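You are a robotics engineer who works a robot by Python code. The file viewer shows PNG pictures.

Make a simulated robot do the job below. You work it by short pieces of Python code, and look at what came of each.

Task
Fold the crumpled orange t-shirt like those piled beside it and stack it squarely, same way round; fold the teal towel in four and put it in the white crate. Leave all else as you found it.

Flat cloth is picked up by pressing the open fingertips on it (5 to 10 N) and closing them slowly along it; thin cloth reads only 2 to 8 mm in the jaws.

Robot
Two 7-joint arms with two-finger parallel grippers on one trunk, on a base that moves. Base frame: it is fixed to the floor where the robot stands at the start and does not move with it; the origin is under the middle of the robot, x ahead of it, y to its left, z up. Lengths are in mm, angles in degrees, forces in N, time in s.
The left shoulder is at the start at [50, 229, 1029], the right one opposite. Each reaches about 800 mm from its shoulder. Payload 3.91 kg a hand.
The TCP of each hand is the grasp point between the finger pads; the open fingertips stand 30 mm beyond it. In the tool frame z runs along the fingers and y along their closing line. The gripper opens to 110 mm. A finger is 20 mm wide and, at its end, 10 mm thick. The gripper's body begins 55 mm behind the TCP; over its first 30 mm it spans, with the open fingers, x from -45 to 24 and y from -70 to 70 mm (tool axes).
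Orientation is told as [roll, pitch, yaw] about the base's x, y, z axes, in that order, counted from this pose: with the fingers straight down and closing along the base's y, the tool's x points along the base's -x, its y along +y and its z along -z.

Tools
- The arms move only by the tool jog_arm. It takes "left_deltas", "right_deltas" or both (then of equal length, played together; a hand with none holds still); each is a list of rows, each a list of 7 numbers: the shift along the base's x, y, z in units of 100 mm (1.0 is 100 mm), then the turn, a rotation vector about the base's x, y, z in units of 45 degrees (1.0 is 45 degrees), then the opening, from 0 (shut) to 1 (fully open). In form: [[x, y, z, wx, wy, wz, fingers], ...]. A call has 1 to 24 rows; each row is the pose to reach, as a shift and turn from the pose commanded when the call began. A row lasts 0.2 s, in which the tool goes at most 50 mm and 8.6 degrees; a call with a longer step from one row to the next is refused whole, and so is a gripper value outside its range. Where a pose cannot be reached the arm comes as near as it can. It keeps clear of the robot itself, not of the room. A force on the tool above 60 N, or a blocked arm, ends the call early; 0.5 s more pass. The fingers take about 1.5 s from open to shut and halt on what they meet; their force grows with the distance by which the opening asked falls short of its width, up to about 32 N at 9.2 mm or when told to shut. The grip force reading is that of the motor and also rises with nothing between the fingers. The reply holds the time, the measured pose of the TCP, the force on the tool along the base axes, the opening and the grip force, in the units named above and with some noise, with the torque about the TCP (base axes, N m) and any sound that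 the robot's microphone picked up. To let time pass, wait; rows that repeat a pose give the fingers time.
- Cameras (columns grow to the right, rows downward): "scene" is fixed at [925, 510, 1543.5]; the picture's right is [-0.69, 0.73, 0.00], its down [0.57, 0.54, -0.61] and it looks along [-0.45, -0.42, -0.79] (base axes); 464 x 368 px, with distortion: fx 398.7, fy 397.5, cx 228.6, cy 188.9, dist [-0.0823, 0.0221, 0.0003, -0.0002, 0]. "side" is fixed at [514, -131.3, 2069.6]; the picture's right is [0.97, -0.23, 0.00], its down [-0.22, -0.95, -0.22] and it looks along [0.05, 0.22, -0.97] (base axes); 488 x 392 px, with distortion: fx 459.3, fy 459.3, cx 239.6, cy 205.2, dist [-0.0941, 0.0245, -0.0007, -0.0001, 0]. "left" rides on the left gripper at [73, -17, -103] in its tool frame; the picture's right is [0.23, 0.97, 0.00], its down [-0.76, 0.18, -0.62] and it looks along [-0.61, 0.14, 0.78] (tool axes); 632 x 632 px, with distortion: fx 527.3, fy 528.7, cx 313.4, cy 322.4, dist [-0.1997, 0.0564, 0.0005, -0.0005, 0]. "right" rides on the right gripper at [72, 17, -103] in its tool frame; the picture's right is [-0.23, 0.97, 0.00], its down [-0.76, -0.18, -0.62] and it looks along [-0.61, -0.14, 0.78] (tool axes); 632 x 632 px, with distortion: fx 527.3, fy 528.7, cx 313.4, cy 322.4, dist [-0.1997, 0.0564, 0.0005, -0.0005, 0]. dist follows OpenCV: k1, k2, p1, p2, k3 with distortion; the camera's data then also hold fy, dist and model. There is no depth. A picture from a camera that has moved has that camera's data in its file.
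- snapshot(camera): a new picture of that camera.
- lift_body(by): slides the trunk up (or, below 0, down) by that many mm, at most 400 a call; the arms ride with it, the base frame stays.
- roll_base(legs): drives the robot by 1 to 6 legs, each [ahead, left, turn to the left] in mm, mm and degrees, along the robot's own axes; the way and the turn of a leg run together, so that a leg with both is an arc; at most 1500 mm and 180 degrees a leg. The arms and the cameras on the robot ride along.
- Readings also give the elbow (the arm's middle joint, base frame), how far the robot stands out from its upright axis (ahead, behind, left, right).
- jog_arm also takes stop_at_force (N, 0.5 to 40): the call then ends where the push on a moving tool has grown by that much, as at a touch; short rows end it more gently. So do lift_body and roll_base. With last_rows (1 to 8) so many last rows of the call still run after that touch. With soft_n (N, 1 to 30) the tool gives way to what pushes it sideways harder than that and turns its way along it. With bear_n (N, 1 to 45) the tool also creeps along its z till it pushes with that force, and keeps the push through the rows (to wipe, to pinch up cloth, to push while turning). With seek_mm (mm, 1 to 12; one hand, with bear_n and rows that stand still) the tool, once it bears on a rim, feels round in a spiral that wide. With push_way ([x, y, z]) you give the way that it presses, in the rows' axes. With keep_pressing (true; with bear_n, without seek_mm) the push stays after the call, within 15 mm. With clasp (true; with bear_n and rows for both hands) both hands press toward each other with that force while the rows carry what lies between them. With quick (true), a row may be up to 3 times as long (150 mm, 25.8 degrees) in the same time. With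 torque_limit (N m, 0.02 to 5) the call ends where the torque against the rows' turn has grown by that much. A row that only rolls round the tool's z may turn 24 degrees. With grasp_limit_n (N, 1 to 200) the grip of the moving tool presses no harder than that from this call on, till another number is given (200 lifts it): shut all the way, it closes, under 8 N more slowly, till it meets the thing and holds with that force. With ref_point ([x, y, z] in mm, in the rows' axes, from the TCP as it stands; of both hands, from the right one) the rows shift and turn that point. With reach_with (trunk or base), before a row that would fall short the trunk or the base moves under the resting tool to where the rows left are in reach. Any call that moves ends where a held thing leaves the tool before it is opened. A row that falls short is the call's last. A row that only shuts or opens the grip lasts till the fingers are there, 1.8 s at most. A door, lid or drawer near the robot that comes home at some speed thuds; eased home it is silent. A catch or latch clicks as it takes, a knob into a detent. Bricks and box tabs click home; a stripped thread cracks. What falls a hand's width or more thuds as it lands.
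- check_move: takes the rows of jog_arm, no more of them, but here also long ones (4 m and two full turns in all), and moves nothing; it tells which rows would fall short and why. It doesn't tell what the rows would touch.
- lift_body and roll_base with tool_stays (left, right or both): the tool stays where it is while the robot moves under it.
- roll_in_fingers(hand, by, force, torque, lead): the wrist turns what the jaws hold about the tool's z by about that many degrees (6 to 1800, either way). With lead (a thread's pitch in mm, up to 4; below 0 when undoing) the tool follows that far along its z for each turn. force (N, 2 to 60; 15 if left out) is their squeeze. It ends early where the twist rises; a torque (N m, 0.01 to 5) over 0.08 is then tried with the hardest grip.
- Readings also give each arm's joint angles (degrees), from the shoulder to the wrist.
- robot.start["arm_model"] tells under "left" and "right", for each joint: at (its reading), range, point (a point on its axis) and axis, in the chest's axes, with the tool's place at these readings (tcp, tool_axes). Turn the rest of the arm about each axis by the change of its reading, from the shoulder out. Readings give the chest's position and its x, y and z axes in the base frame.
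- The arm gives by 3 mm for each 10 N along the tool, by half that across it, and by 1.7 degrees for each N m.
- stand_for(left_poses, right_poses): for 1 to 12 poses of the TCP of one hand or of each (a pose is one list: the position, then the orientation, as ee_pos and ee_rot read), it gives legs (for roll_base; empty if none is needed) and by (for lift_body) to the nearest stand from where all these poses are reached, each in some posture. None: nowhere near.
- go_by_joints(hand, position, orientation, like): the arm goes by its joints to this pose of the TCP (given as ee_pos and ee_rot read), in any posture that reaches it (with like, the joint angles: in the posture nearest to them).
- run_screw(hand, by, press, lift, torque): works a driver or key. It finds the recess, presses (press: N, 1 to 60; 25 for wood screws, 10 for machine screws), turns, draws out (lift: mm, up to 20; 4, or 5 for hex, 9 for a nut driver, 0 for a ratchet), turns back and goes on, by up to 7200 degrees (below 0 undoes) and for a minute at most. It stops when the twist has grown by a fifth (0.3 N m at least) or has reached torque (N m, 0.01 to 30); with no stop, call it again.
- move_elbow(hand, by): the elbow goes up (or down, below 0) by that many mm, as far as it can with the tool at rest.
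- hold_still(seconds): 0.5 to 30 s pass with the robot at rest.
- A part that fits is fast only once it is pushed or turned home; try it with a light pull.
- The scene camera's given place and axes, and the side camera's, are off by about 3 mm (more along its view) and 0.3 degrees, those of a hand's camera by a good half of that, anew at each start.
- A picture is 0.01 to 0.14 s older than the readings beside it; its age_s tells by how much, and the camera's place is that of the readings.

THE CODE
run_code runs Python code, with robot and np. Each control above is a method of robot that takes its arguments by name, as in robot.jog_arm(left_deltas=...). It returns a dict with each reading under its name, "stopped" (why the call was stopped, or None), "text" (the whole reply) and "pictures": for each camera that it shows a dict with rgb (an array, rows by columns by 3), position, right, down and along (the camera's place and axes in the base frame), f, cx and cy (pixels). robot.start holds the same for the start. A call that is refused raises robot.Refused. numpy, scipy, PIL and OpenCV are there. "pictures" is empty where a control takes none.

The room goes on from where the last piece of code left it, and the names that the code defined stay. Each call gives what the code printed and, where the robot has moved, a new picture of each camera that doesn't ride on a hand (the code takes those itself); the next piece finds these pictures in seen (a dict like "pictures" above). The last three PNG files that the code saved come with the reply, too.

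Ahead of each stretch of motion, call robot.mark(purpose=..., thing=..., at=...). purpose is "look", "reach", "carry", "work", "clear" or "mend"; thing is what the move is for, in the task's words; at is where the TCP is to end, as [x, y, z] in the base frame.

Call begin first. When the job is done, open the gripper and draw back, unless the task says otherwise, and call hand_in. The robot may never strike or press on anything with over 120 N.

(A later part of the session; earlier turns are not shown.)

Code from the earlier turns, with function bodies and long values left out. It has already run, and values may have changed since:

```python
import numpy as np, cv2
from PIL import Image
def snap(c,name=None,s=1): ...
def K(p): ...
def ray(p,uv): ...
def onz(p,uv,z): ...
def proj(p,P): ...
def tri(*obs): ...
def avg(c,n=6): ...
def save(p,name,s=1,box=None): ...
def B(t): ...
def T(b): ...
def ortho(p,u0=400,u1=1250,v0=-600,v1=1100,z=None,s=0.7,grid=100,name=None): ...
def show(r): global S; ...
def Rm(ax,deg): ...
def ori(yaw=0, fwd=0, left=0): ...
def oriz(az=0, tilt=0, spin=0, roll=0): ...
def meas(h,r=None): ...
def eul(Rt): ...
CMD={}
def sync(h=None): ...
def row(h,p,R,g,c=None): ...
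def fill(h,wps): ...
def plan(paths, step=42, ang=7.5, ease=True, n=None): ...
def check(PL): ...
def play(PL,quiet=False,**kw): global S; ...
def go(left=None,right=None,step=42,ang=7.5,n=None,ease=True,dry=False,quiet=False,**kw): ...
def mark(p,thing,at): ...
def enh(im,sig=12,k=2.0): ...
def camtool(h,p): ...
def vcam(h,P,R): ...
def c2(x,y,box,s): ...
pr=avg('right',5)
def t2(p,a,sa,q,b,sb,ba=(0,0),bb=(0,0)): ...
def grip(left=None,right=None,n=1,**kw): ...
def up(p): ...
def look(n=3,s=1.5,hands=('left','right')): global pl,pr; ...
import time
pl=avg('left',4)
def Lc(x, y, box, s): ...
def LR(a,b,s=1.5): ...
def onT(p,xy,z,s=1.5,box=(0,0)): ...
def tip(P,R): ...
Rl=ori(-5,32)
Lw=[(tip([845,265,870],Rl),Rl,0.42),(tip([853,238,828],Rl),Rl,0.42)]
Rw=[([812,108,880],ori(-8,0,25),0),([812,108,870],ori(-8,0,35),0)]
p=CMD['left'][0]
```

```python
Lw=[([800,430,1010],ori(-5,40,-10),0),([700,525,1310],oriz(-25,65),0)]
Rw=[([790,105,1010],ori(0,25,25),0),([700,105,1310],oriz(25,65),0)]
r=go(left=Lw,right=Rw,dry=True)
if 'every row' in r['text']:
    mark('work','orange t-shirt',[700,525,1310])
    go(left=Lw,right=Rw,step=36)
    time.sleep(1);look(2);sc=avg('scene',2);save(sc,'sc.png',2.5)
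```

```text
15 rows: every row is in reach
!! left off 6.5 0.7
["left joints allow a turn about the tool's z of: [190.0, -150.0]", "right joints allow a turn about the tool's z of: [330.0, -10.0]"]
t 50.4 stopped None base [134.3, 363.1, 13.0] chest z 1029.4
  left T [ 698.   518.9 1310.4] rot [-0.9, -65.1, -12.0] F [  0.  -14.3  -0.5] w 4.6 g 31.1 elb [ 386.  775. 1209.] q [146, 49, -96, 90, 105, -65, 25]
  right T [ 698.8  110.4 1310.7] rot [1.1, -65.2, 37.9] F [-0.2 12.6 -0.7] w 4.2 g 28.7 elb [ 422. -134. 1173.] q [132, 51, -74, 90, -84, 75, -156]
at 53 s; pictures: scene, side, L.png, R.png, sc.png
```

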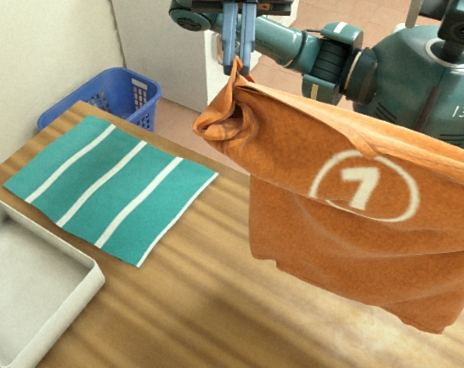

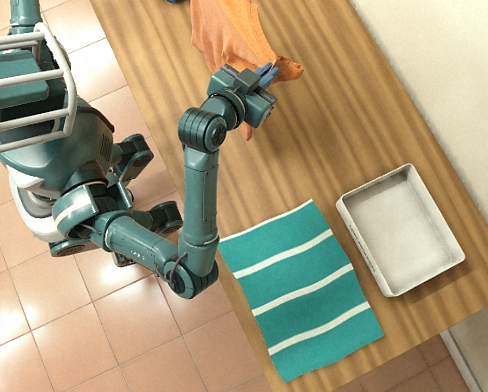

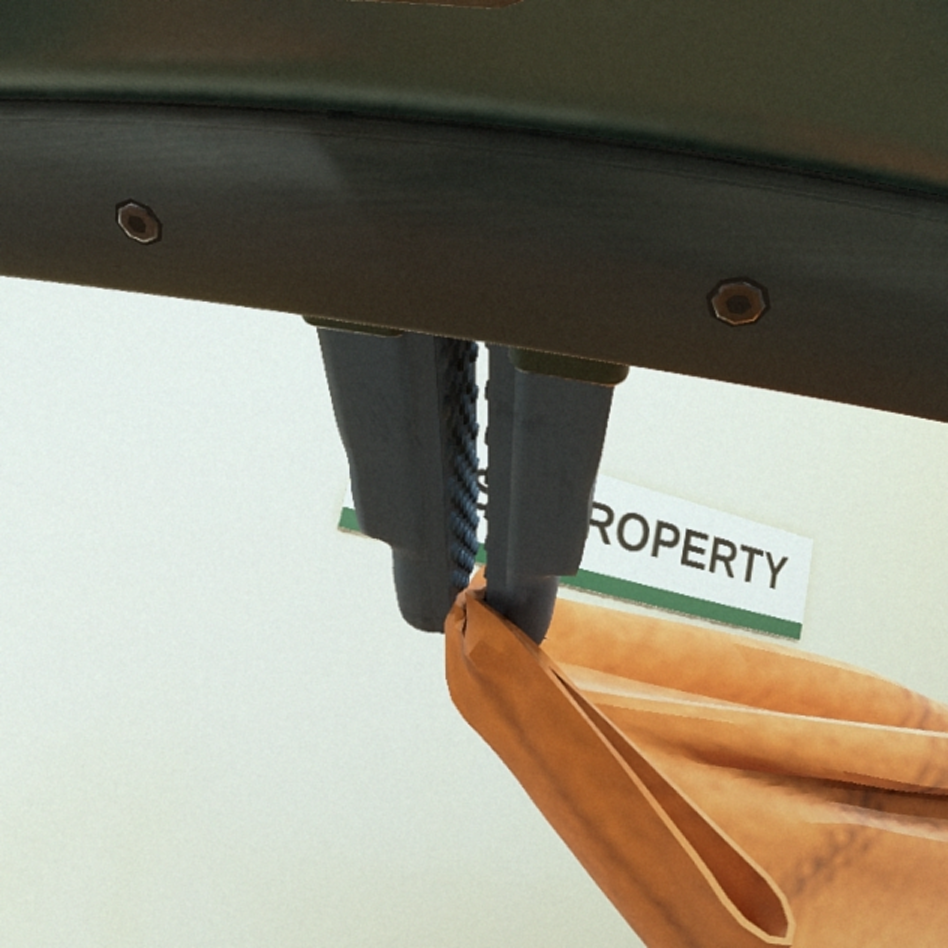

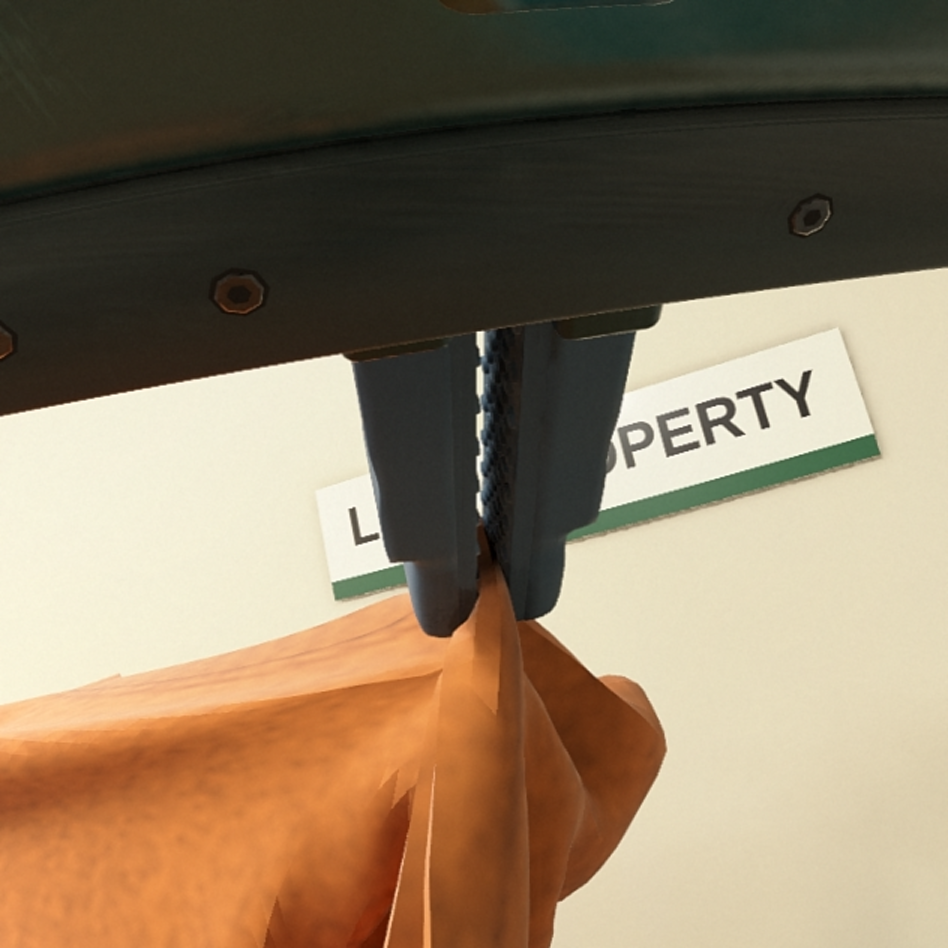

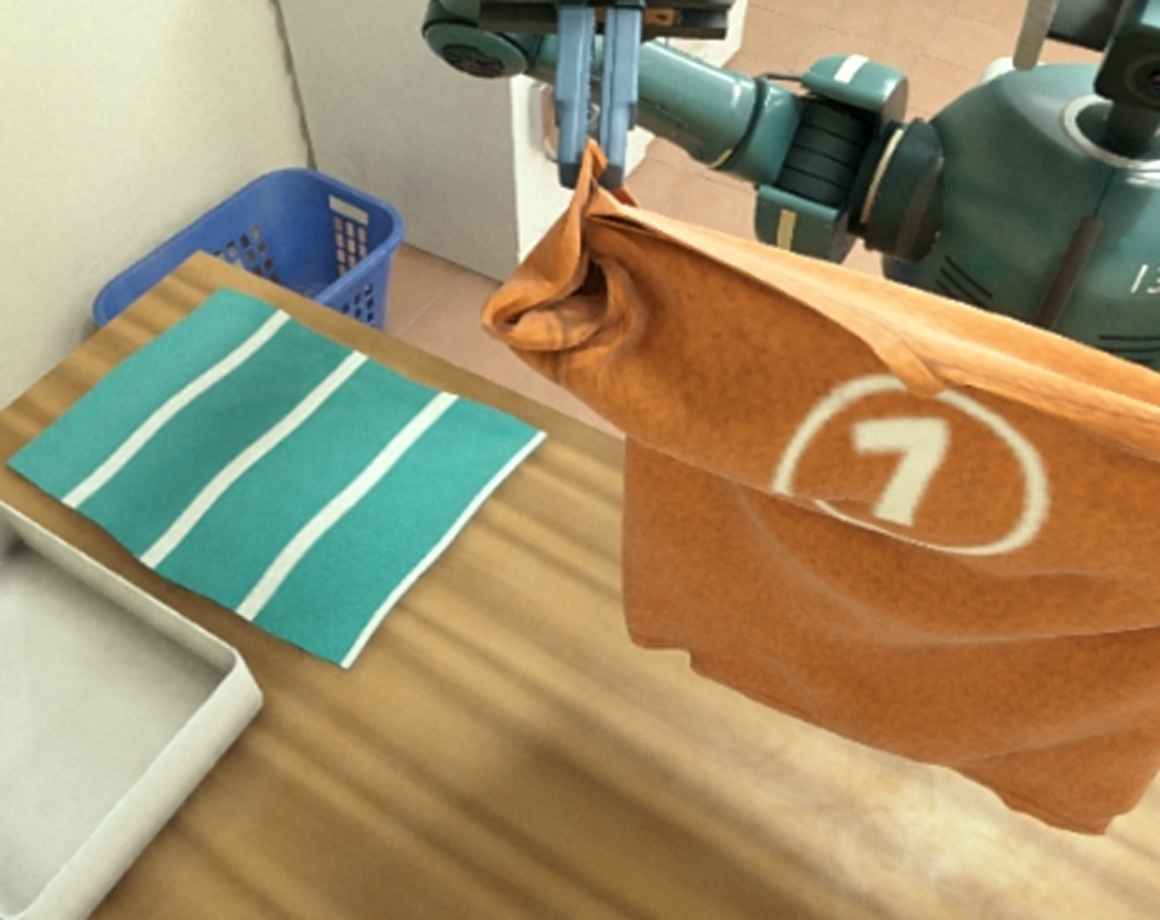

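```python
sd=avg('side',3);save(sd,'sd.png',6,box=(170,0,320,160))
X,e=tri((sc,c2(635,640,(0,0),2.5)),(sd,(247,139)));print(T(X).round(),e)
for z in(860,900,940):print(T(onz(sc,[c2(635,640,(0,0),2.5),c2(1105,832,(0,0),2.5)],z)).round())
```

```text
[690. 156. 897.] [2.5, 2.5]
[[673. 146. 860.]
 [641. 502. 860.]]
[[693. 154. 900.]
 [663. 489. 900.]]
[[713. 163. 940.]
 [685. 477. 940.]]
at 53 s; pictures: sd.png
```

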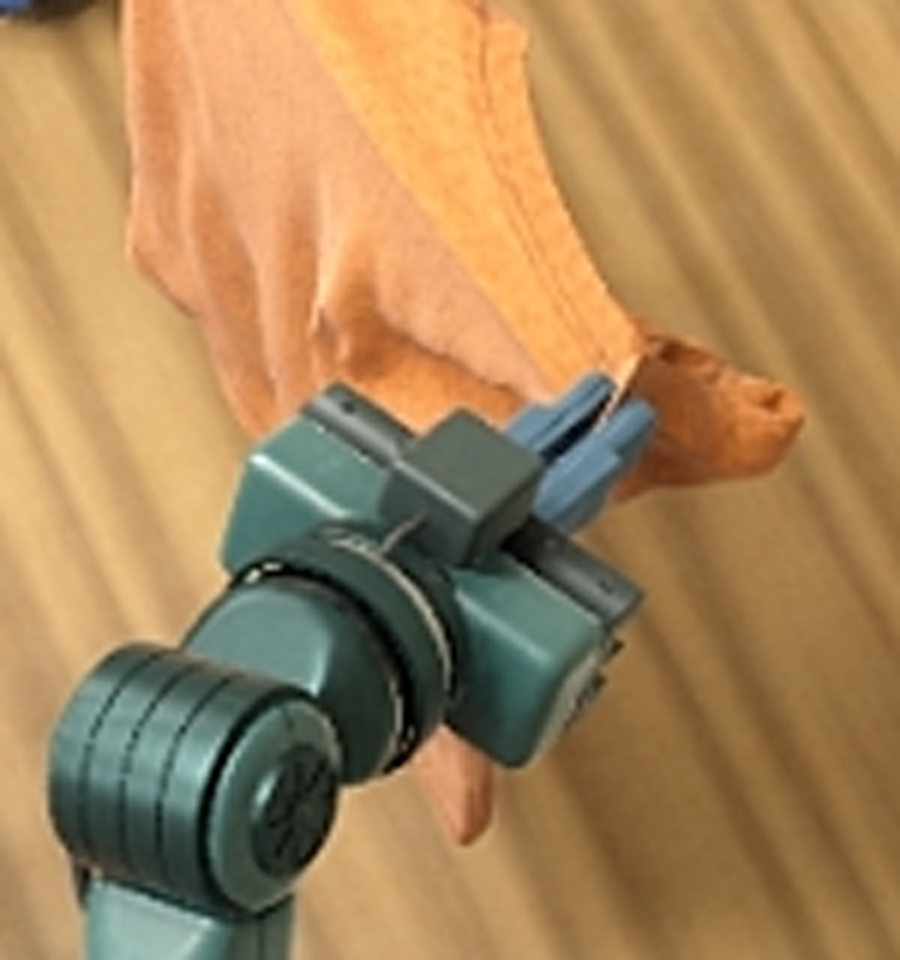

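```python
def sym(wps,vc,half_default=None):
    # wps: (u,half,z,az,tilt,grip) fingertip waypoints, mirrored about vc
    L=[];R=[]
    for u,hf,z,az,ti,g in wps:
        a=oriz(-az,ti);b=oriz(az,ti)
        L.append((tip([u,vc+hf,z],a),a,g));R.append((tip([u,vc-hf,z],b),b,g))
    return L,R
Lw,Rw=sym([(660,184,1280,25,58,0),(590,183,1225,25,45,0),(660,183,1130,22,40,0),(915,183,850,15,25,0)],315)
r=go(left=Lw,right=Rw,dry=True)
if 'every row' in r['text']:
    mark('work','orange t-shirt',Lw[-1][0])
    go(left=Lw,right=Rw,step=32)
    sd=avg('side',2);ortho(sd,450,1050,0,600,z=812,s=1.5,name='o.png')
```

```text
17 rows: every row is in reach
t 57.8 stopped None base [134.3, 363.1, 13.0] chest z 1028.3
  left T [904.1 504.5 878.8] rot [0.0, -25.0, -2.5] F [-0.3 -6.5  0.2] w 4.2 g 32.3 elb [ 555.  653. 1070.] q [99, 22, -106, 53, 98, -61, 16]
  right T [902.9 132.5 878.7] rot [0.7, -25.5, 28.2] F [-0.   5.7  0.2] w 3.8 g 28.4 elb [ 554.  -22. 1049.] q [95, 26, -95, 55, -91, 65, -165]
at 59 s; pictures: scene, side, o.png
```

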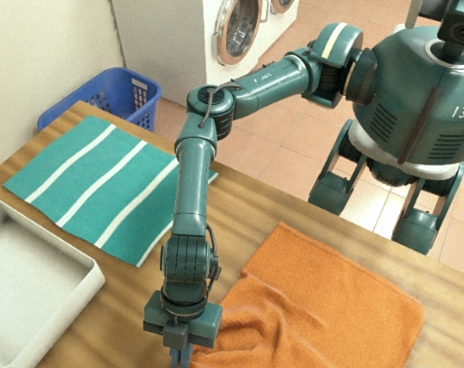

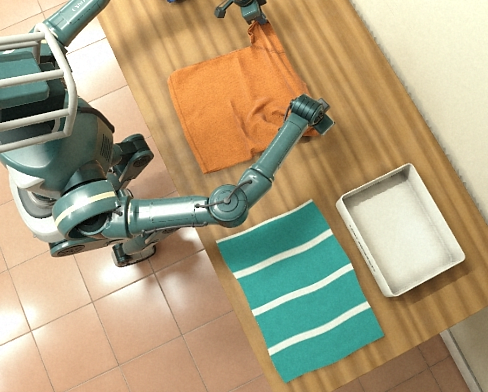

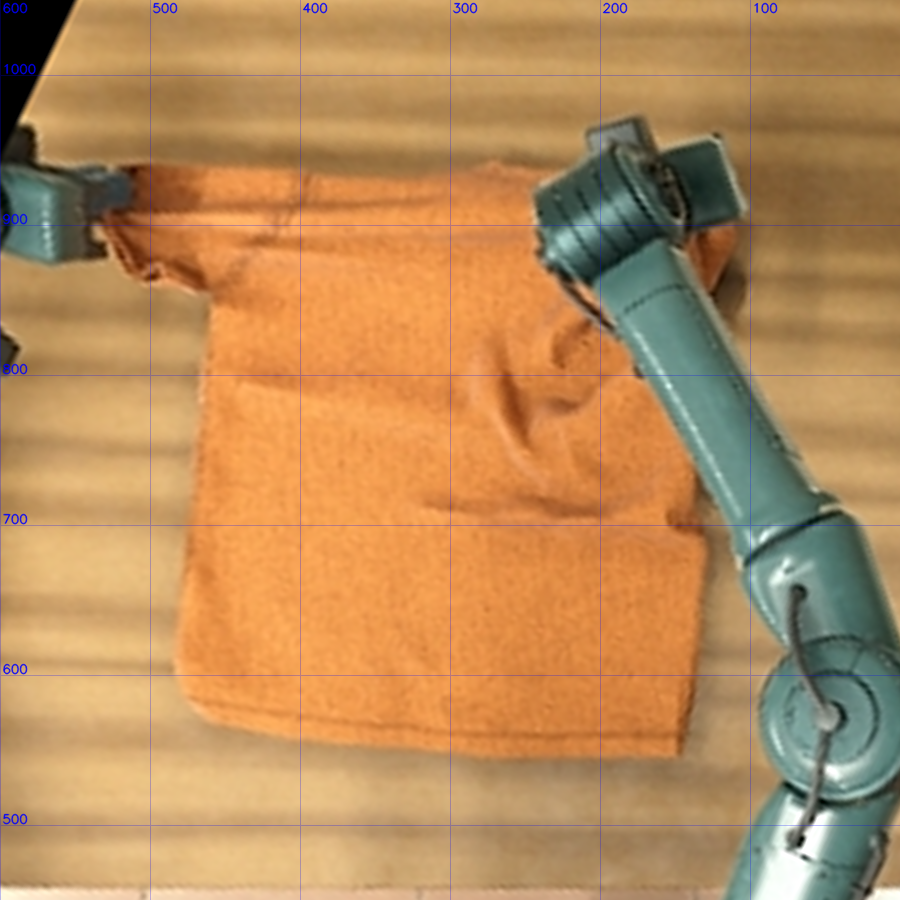

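```python
mark('clear','orange t-shirt',[760,480,1060])
Lw,Rw=sym([(918,174,838,15,25,0),(918,174,838,15,25,0.4)],315)
go(left=Lw[:1],right=Rw[:1],quiet=True)
grip(0.4,0.4,quiet=True)
go(left=[([890,500,950],oriz(-15,15),0.5),([700,470,1060],ori(-15,0),0.9)],right=[([890,130,950],oriz(15,15),0.5),([700,150,1060],ori(15,0),0.9)])
look(3);sd=avg('side',3);ortho(sd,450,1050,0,600,z=808,s=1.5,name='o.png')
```

```text
!! left off 6.1 0.7
["left joints allow a turn about the tool's z of: [180.0, -160.0]", "right joints allow a turn about the tool's z of: [330.0, 0.0]"]
t 63.1 stopped None base [134.3, 363.1, 13.0] chest z 1029.3
  left T [ 699.2  470.  1059.7] rot [0.0, -0.2, -2.2] F [0.3 0.  0.1] w 99.2 g 0.0 elb [ 499.  686. 1183.] q [124, 29, -101, 80, 118, -101, 36]
  right T [ 700.7  149.4 1060.3] rot [0.2, -0.2, 27.9] F [-0.3 -0.4  0.2] w 99.2 g 0.0 elb [ 504.  -59. 1157.] q [118, 34, -92, 81, -68, 106, -145]
at 63 s; pictures: scene, side, L.png, R.png, o.png
```

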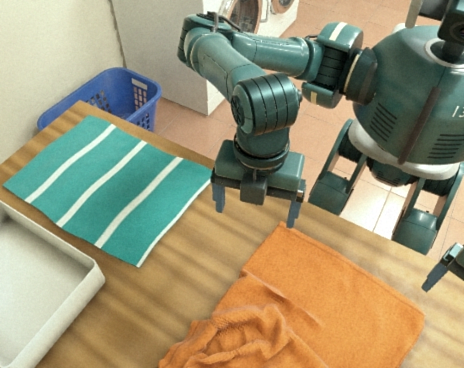

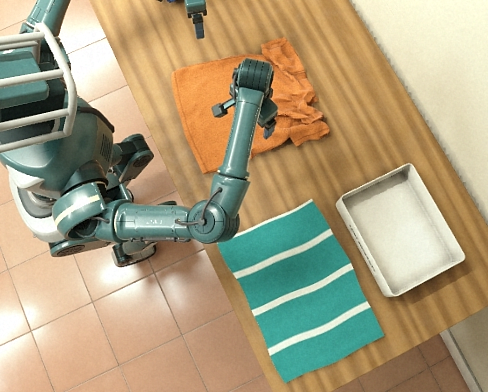

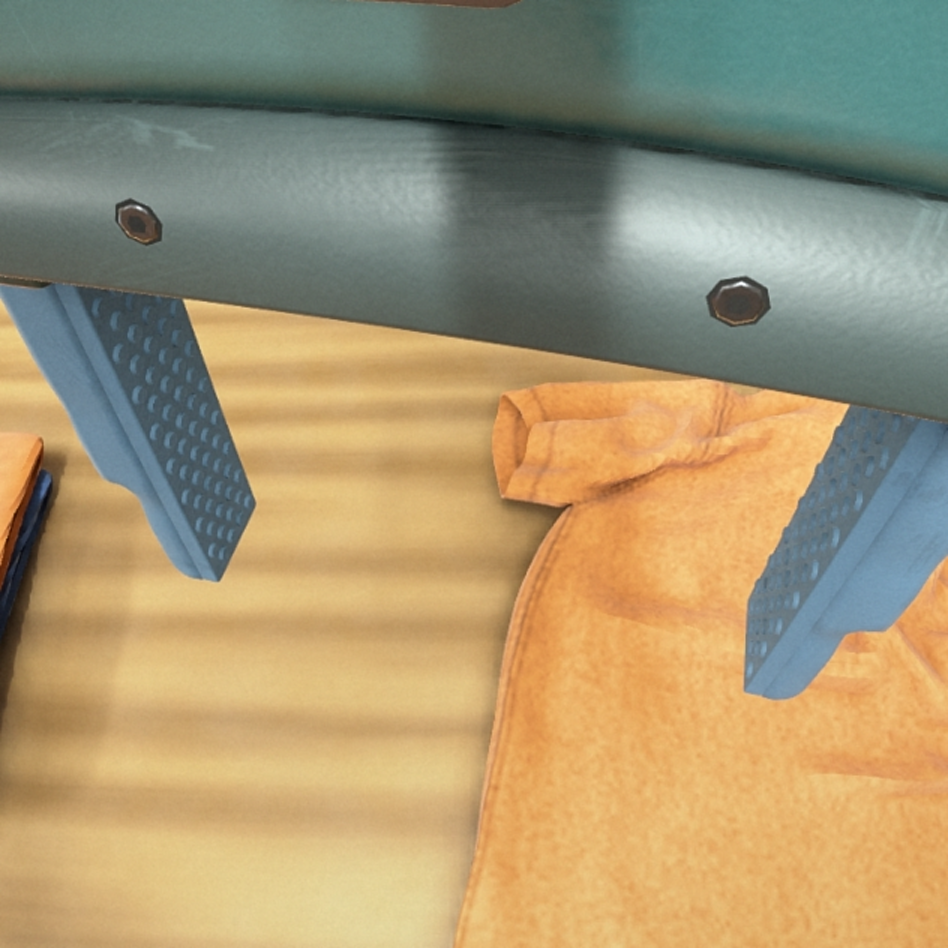

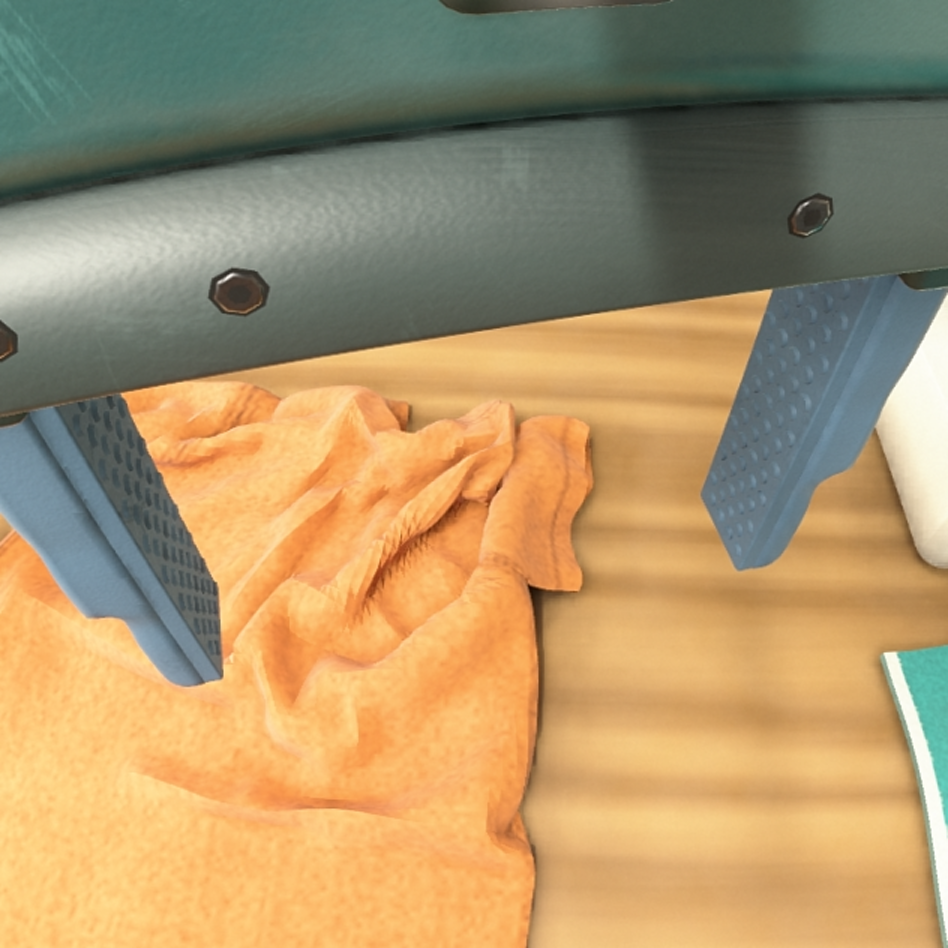

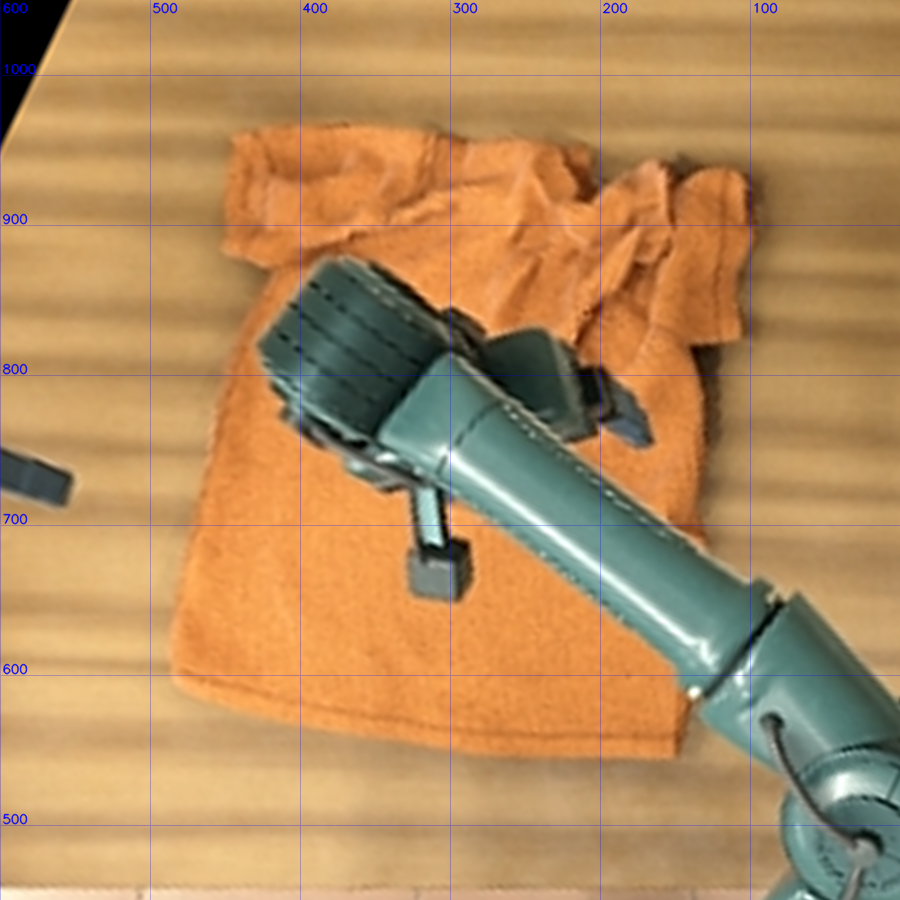

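```python
Lw=[([640,470,1000],ori(-60),0.7),([588,465,895],ori(-105),0.5)]
Rw=[([615,160,1000],ori(-45),0.7),([555,168,895],ori(-90),0.5)]
r=go(left=Lw,right=Rw,dry=True)
if 'every row' in r['text']:
    mark('reach','orange t-shirt hem',Lw[-1][0])
    go(left=Lw,right=Rw,ang=8.3)
    look(3)
    a=ortho(pl,520,680,380,540,z=803,s=4,grid=20);b=ortho(pr,480,640,90,250,z=803,s=4,grid=20)
    Image.fromarray(np.hstack([a,b])).save('o.png')
```

```text
15 rows: every row is in reach
t 66.7 stopped None base [134.3, 363.1, 13.0] chest z 1029.2
  left T [587.5 464.4 894.5] rot [0.3, -0.1, -92.3] F [ 0.1 -0.3  0.1] w 56.6 g 0.1 elb [ 495.  751. 1096.] q [107, 43, -98, 120, 102, -87, -29]
  right T [555.5 167.7 895.3] rot [0.4, -0.2, -77.0] F [ 0.1 -0.2  0.2] w 54.0 g 0.0 elb [ 469. -116. 1136.] q [120, 46, -110, 128, -73, 79, -13]
at 67 s; pictures: scene, side, L.png, R.png, o.png
```

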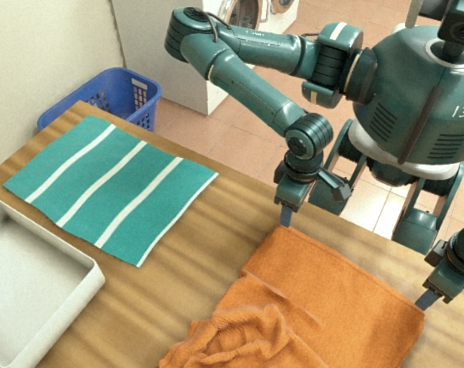

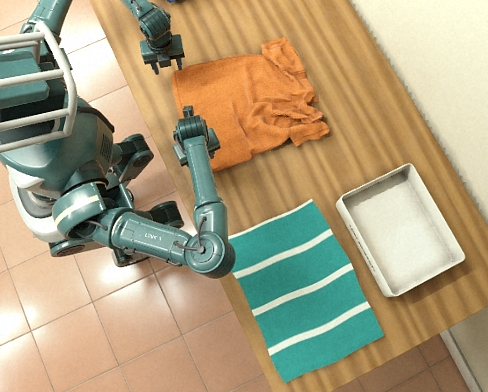

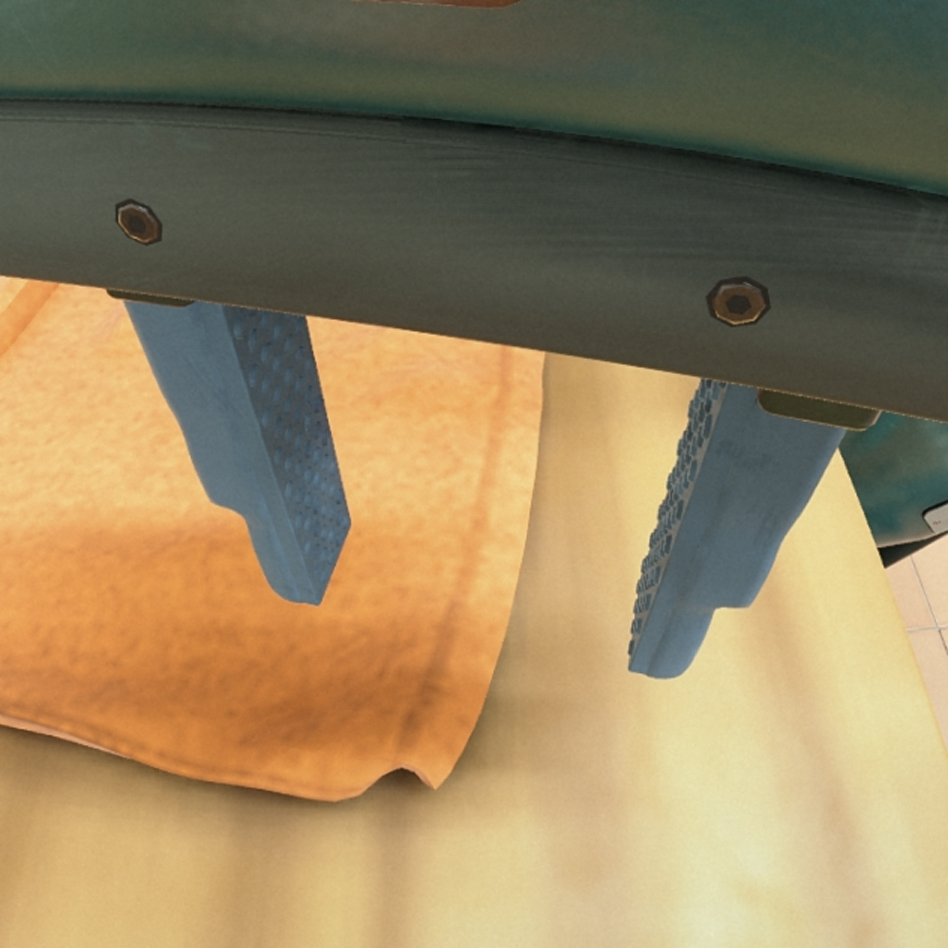

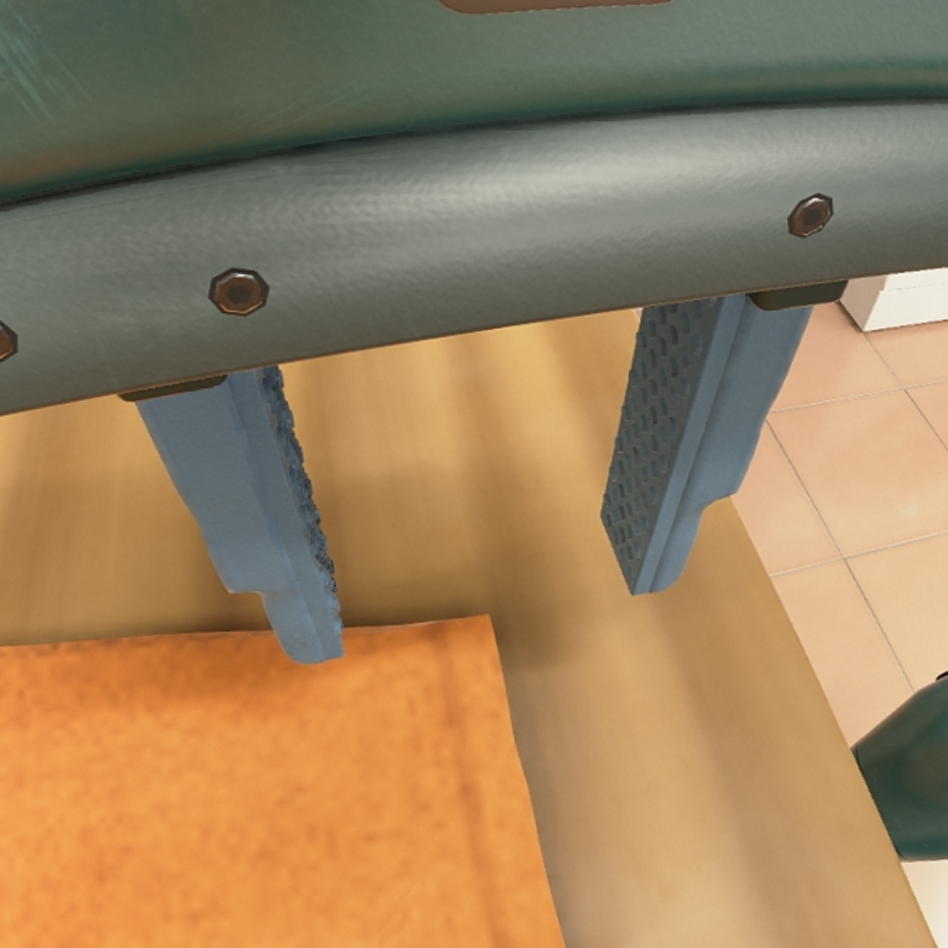

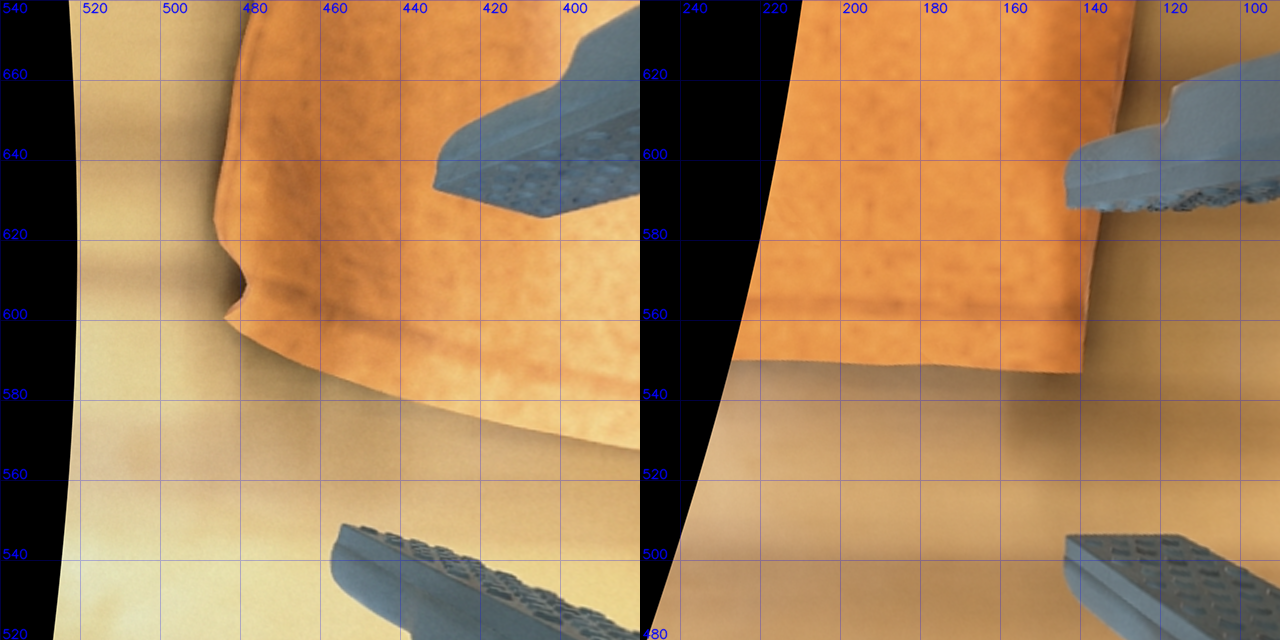

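```python
def pinch(hands,f=6,wait=5,n=7,shift=None):
    PL={}
    for h in hands:
        p,R,g=CMD[h]; s=np.zeros(3) if not shift or h not in shift else np.array(shift[h],float)
        PL[h]=[[p,R,g]]*wait+[[p+s*(i+1)/n,R,g*(1-(i+1)/n)] for i in range(n)]+[[p+s,R,0]]*2
    return play(PL,bear_n=f)
mark('reach','orange t-shirt hem',[603,462,832])
go(left=[([603,462,838],ori(-107),0.45)],right=[([561,158,838],ori(-90),0.45)],quiet=True)
r=pinch(['left','right']);print(r['text'][-600:])
look(2)
```

```text
t 76.9 stopped None base [134.3, 363.1, 13.0] chest z 1028.8
  left T [602.4 461.4 829.9] rot [0.4, -0.1, -94.0] F [-0.3  0.6  7.3] w 4.6 g 7.6 elb [ 506.  744. 1063.] q [99, 42, -102, 118, 93, -81, -32]
  right T [561.6 158.1 831.4] rot [0.5, 0.0, -77.1] F [-0.3 -0.4  4.5] w 3.4 g 30.5 elb [ 479. -118. 1107.] q [112, 47, -117, 129, -84, 73, -12]
ght_mean force: [0.14, -0.41, 5.53]
right_moment: [0.02, -0.07, -0.01]
right_width: 3.4
right_grasp_force: 30.5
right_joint angles: [112.5, 46.8, -116.7, 128.6, -84.4, 72.9, -12.4]
right_elbow: [493.0, -9.1, 1106.9]
left joints allow a turn about the tool's z of: [140.0, -200.0]
right joints allow a turn about the tool's z of: [190.0, -160.0]
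trunk travel left (down, up): [-249.0, 254.0]
robot x, y, heading: [134.3, 363.1, 13.0]
stands out: [450.0, 300.0, 480.0, 510.0]
chest position: [138.1, 362.8, 1028.8]
chest axes: [[0.9742, 0.2259, 0.0007], [-0.2259, 0.9742, 0.0], [-0.0007, -0.0001, 1.0]]
at 77 s; pictures: scene, side, L.png, R.png
```

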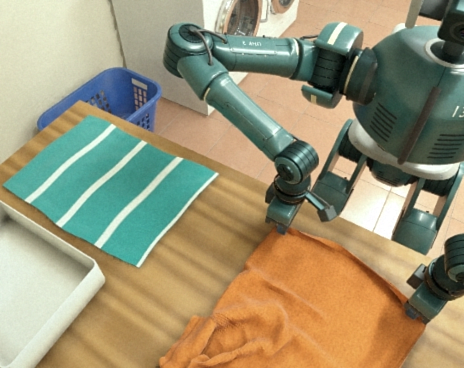

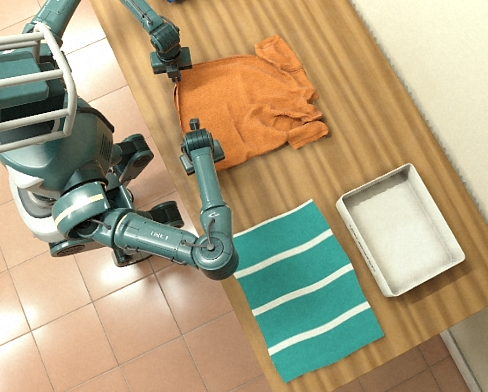

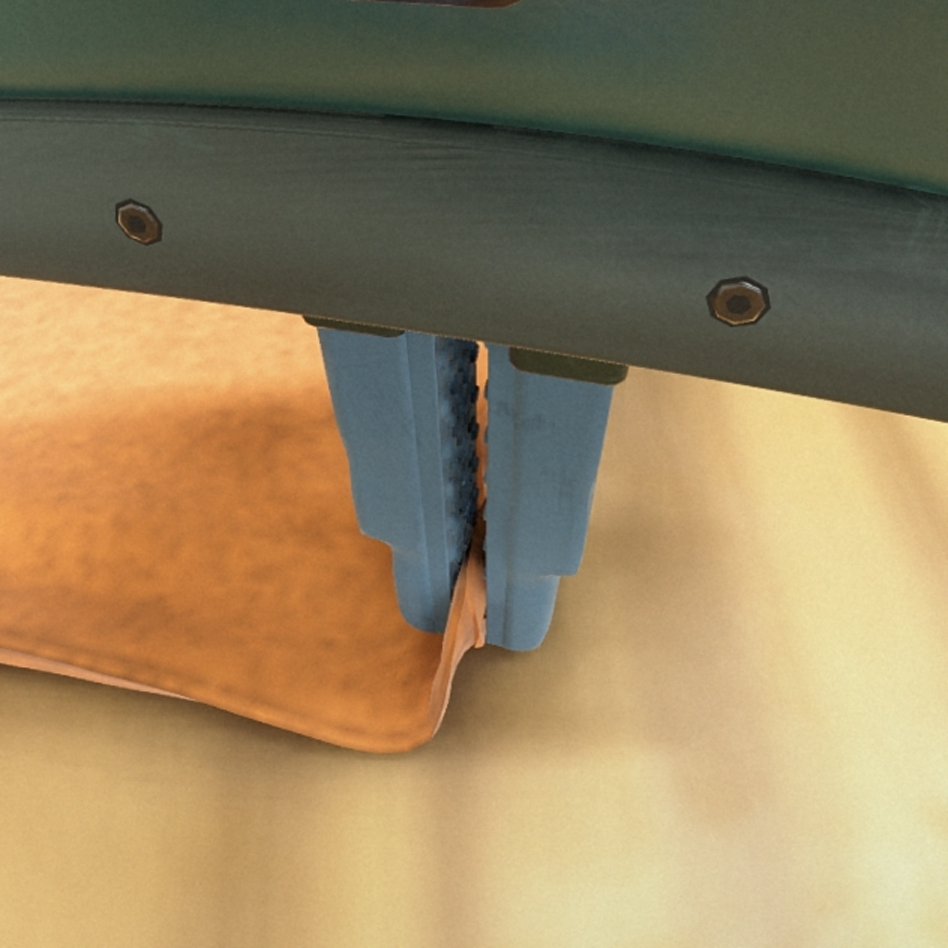

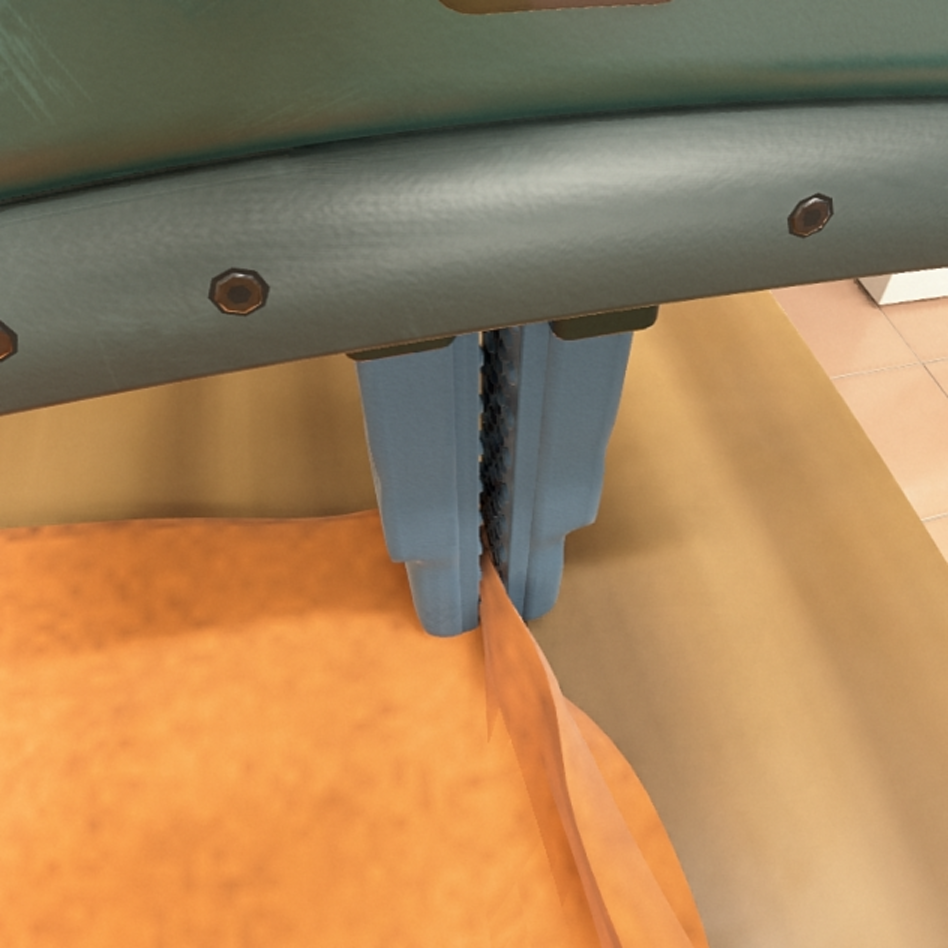

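```python
def body(by,**kw):
    r=robot.lift_body(by=by,**kw);show(r);sync();return r
def roll(legs,**kw):
    r=robot.roll_base(legs=legs,**kw);show(r);sync();return r
def sym2(wps,vc,yl=-90,yr=-90):
    # wps: (u,half,z,fwd,grip) fingertip waypoints, jaws along u
    L=[];R=[]
    for u,hf,z,fw,g in wps:
        a=ori(yl,fw);b=ori(yr,fw)
        L.append((tip([u,vc+hf,z],a),a,g));R.append((tip([u,vc-hf,z],b),b,g))
    return L,R
mark('work','orange t-shirt',[800,473,1350])
body(110)
Lw,Rw=sym2([(690,154,1120,25,0),(840,154,1345,60,0)],320)
r=go(left=Lw,right=Rw,dry=True)
if 'every row' in r['text']:
    go(left=Lw,right=Rw,step=36)
    time.sleep(1.5);sc=avg('scene',1);save(sc,'sc.png',2.5);sd=avg('side',1);save(sd,'sd.png',5,box=(190,0,390,190))
```

```text
t 78.8 stopped None base [134.3, 363.1, 13.0] chest z 1137.1
  left T [602.5 461.5 936.1] rot [0.2, -0.2, -94.0] F [ 0.2 -0.6  0. ] w 4.2 g 6.4 elb [ 508.  744. 1171.] q [99, 41, -102, 118, 93, -81, -32]
  right T [561.  157.9 937.9] rot [0.3, 0.0, -77.1] F [-0.5 -0.4  0.1] w 3.4 g 30.0 elb [ 479. -118. 1215.] q [113, 47, -117, 129, -84, 72, -12]
13 rows: every row is in reach
t 82.6 stopped None base [134.3, 363.1, 13.0] chest z 1138.8
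  left T [ 813.7  473.6 1361.4] rot [59.8, 0.1, -77.2] F [-0.4 -1.2 -0.5] w 4.2 g 6.2 elb [ 487.  682. 1313.] q [128, 28, -87, 76, 73, -78, -41]
  right T [ 814.8  166.1 1362.2] rot [59.9, -0.1, -77.1] F [-0.1  0.  -0.4] w 3.4 g 30.0 elb [ 466.  -38. 1336.] q [135, 29, -99, 77, -99, 71, -40]
at 86 s; pictures: scene, side, sc.png, sd.png
```

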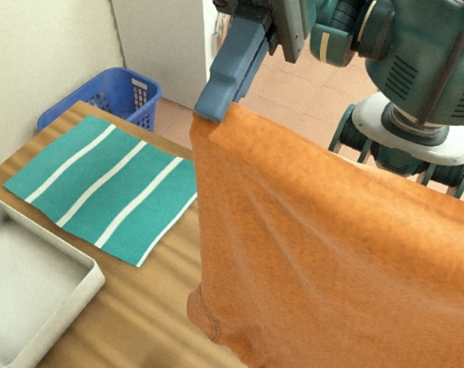

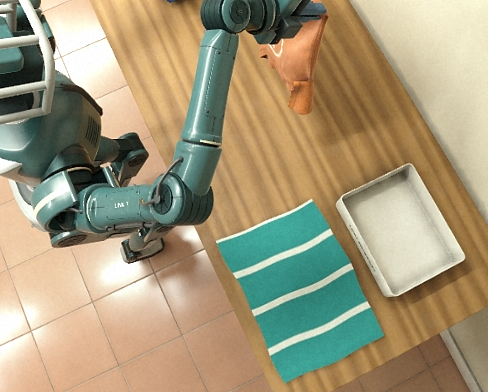

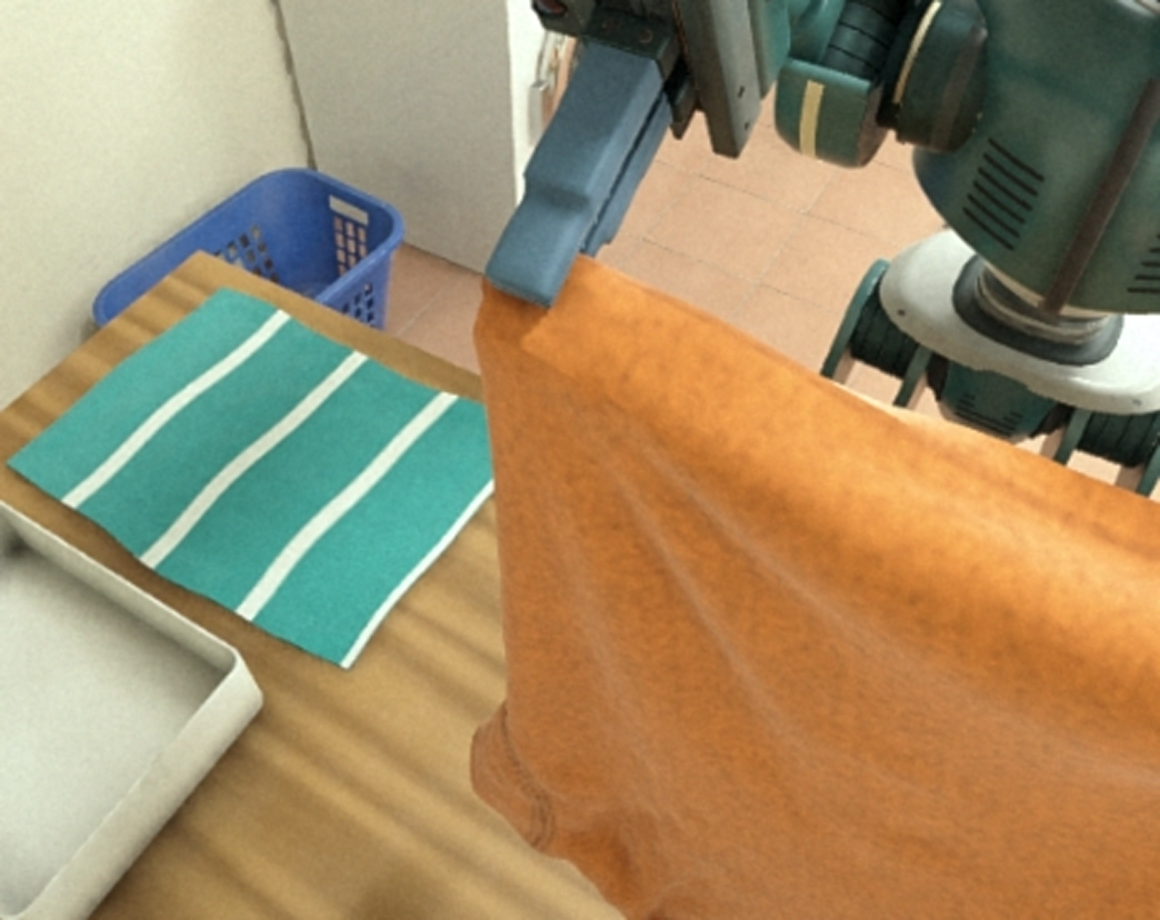

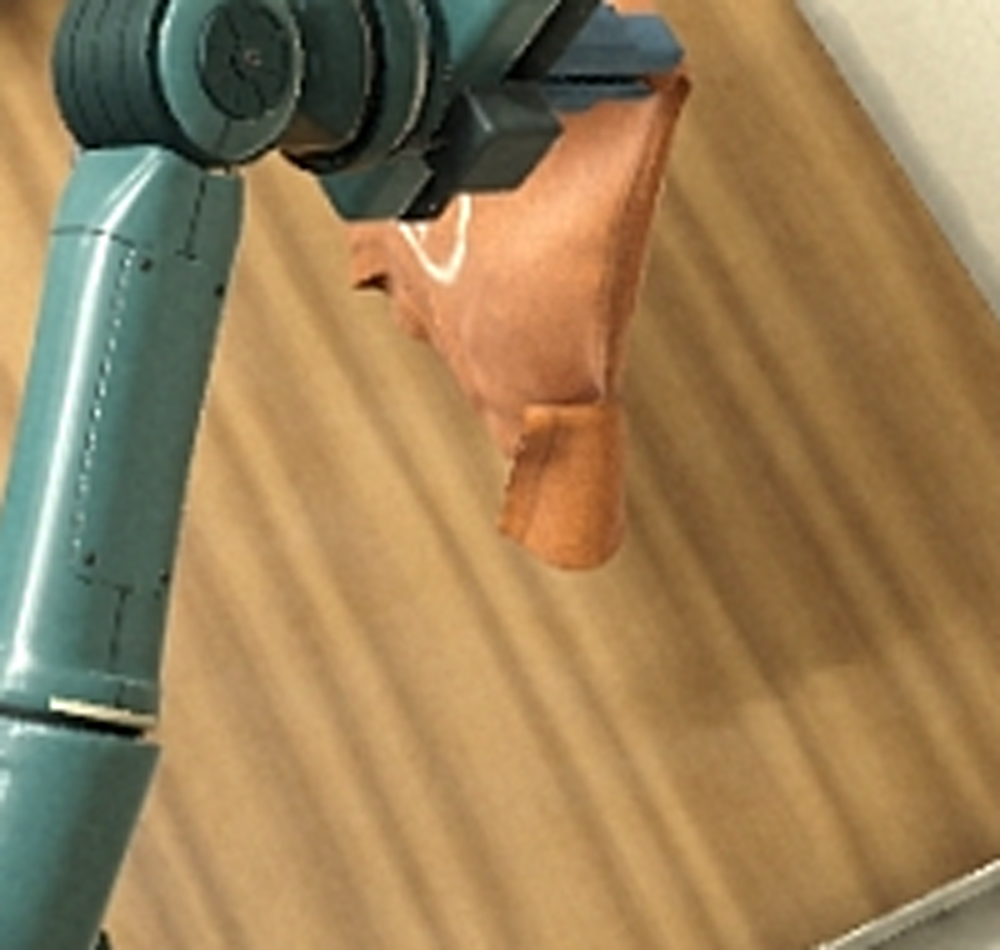

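```python
Lw,Rw=sym2([(1015,154,1315,75,0),(1000,154,1255,70,0),(880,154,1165,55,0),(640,154,935,20,0),(507,154,818,3,0)],320)
r=go(left=Lw,right=Rw,dry=True)
if 'every row' in r['text']:
    mark('work','orange t-shirt',Lw[-1][0])
    go(left=Lw[:1],right=Rw[:1],step=28,quiet=True)
    go(left=Lw[1:],right=Rw[1:],step=34)
    sd=avg('side',3);ortho(sd,430,1080,0,650,z=808,s=1.4,name='o.png');look(2)
```

```text
22 rows: every row is in reach
t 93.1 stopped None base [134.3, 363.1, 13.0] chest z 1140.4
  left T [505.  474.8 849. ] rot [2.9, 0.0, -77.3] F [ 0.  -0.4  0.4] w 4.2 g 6.4 elb [ 492.  763. 1124.] q [88, 46, -112, 136, 68, -75, 4]
  right T [505.4 166.  848.8] rot [3.1, 0.1, -77.3] F [ 0.3 -0.1  0. ] w 3.0 g 29.9 elb [ 503. -106. 1168.] q [99, 43, -125, 137, -111, 66, 7]
at 93 s; pictures: scene, side, o.png, L.png, R.png
```

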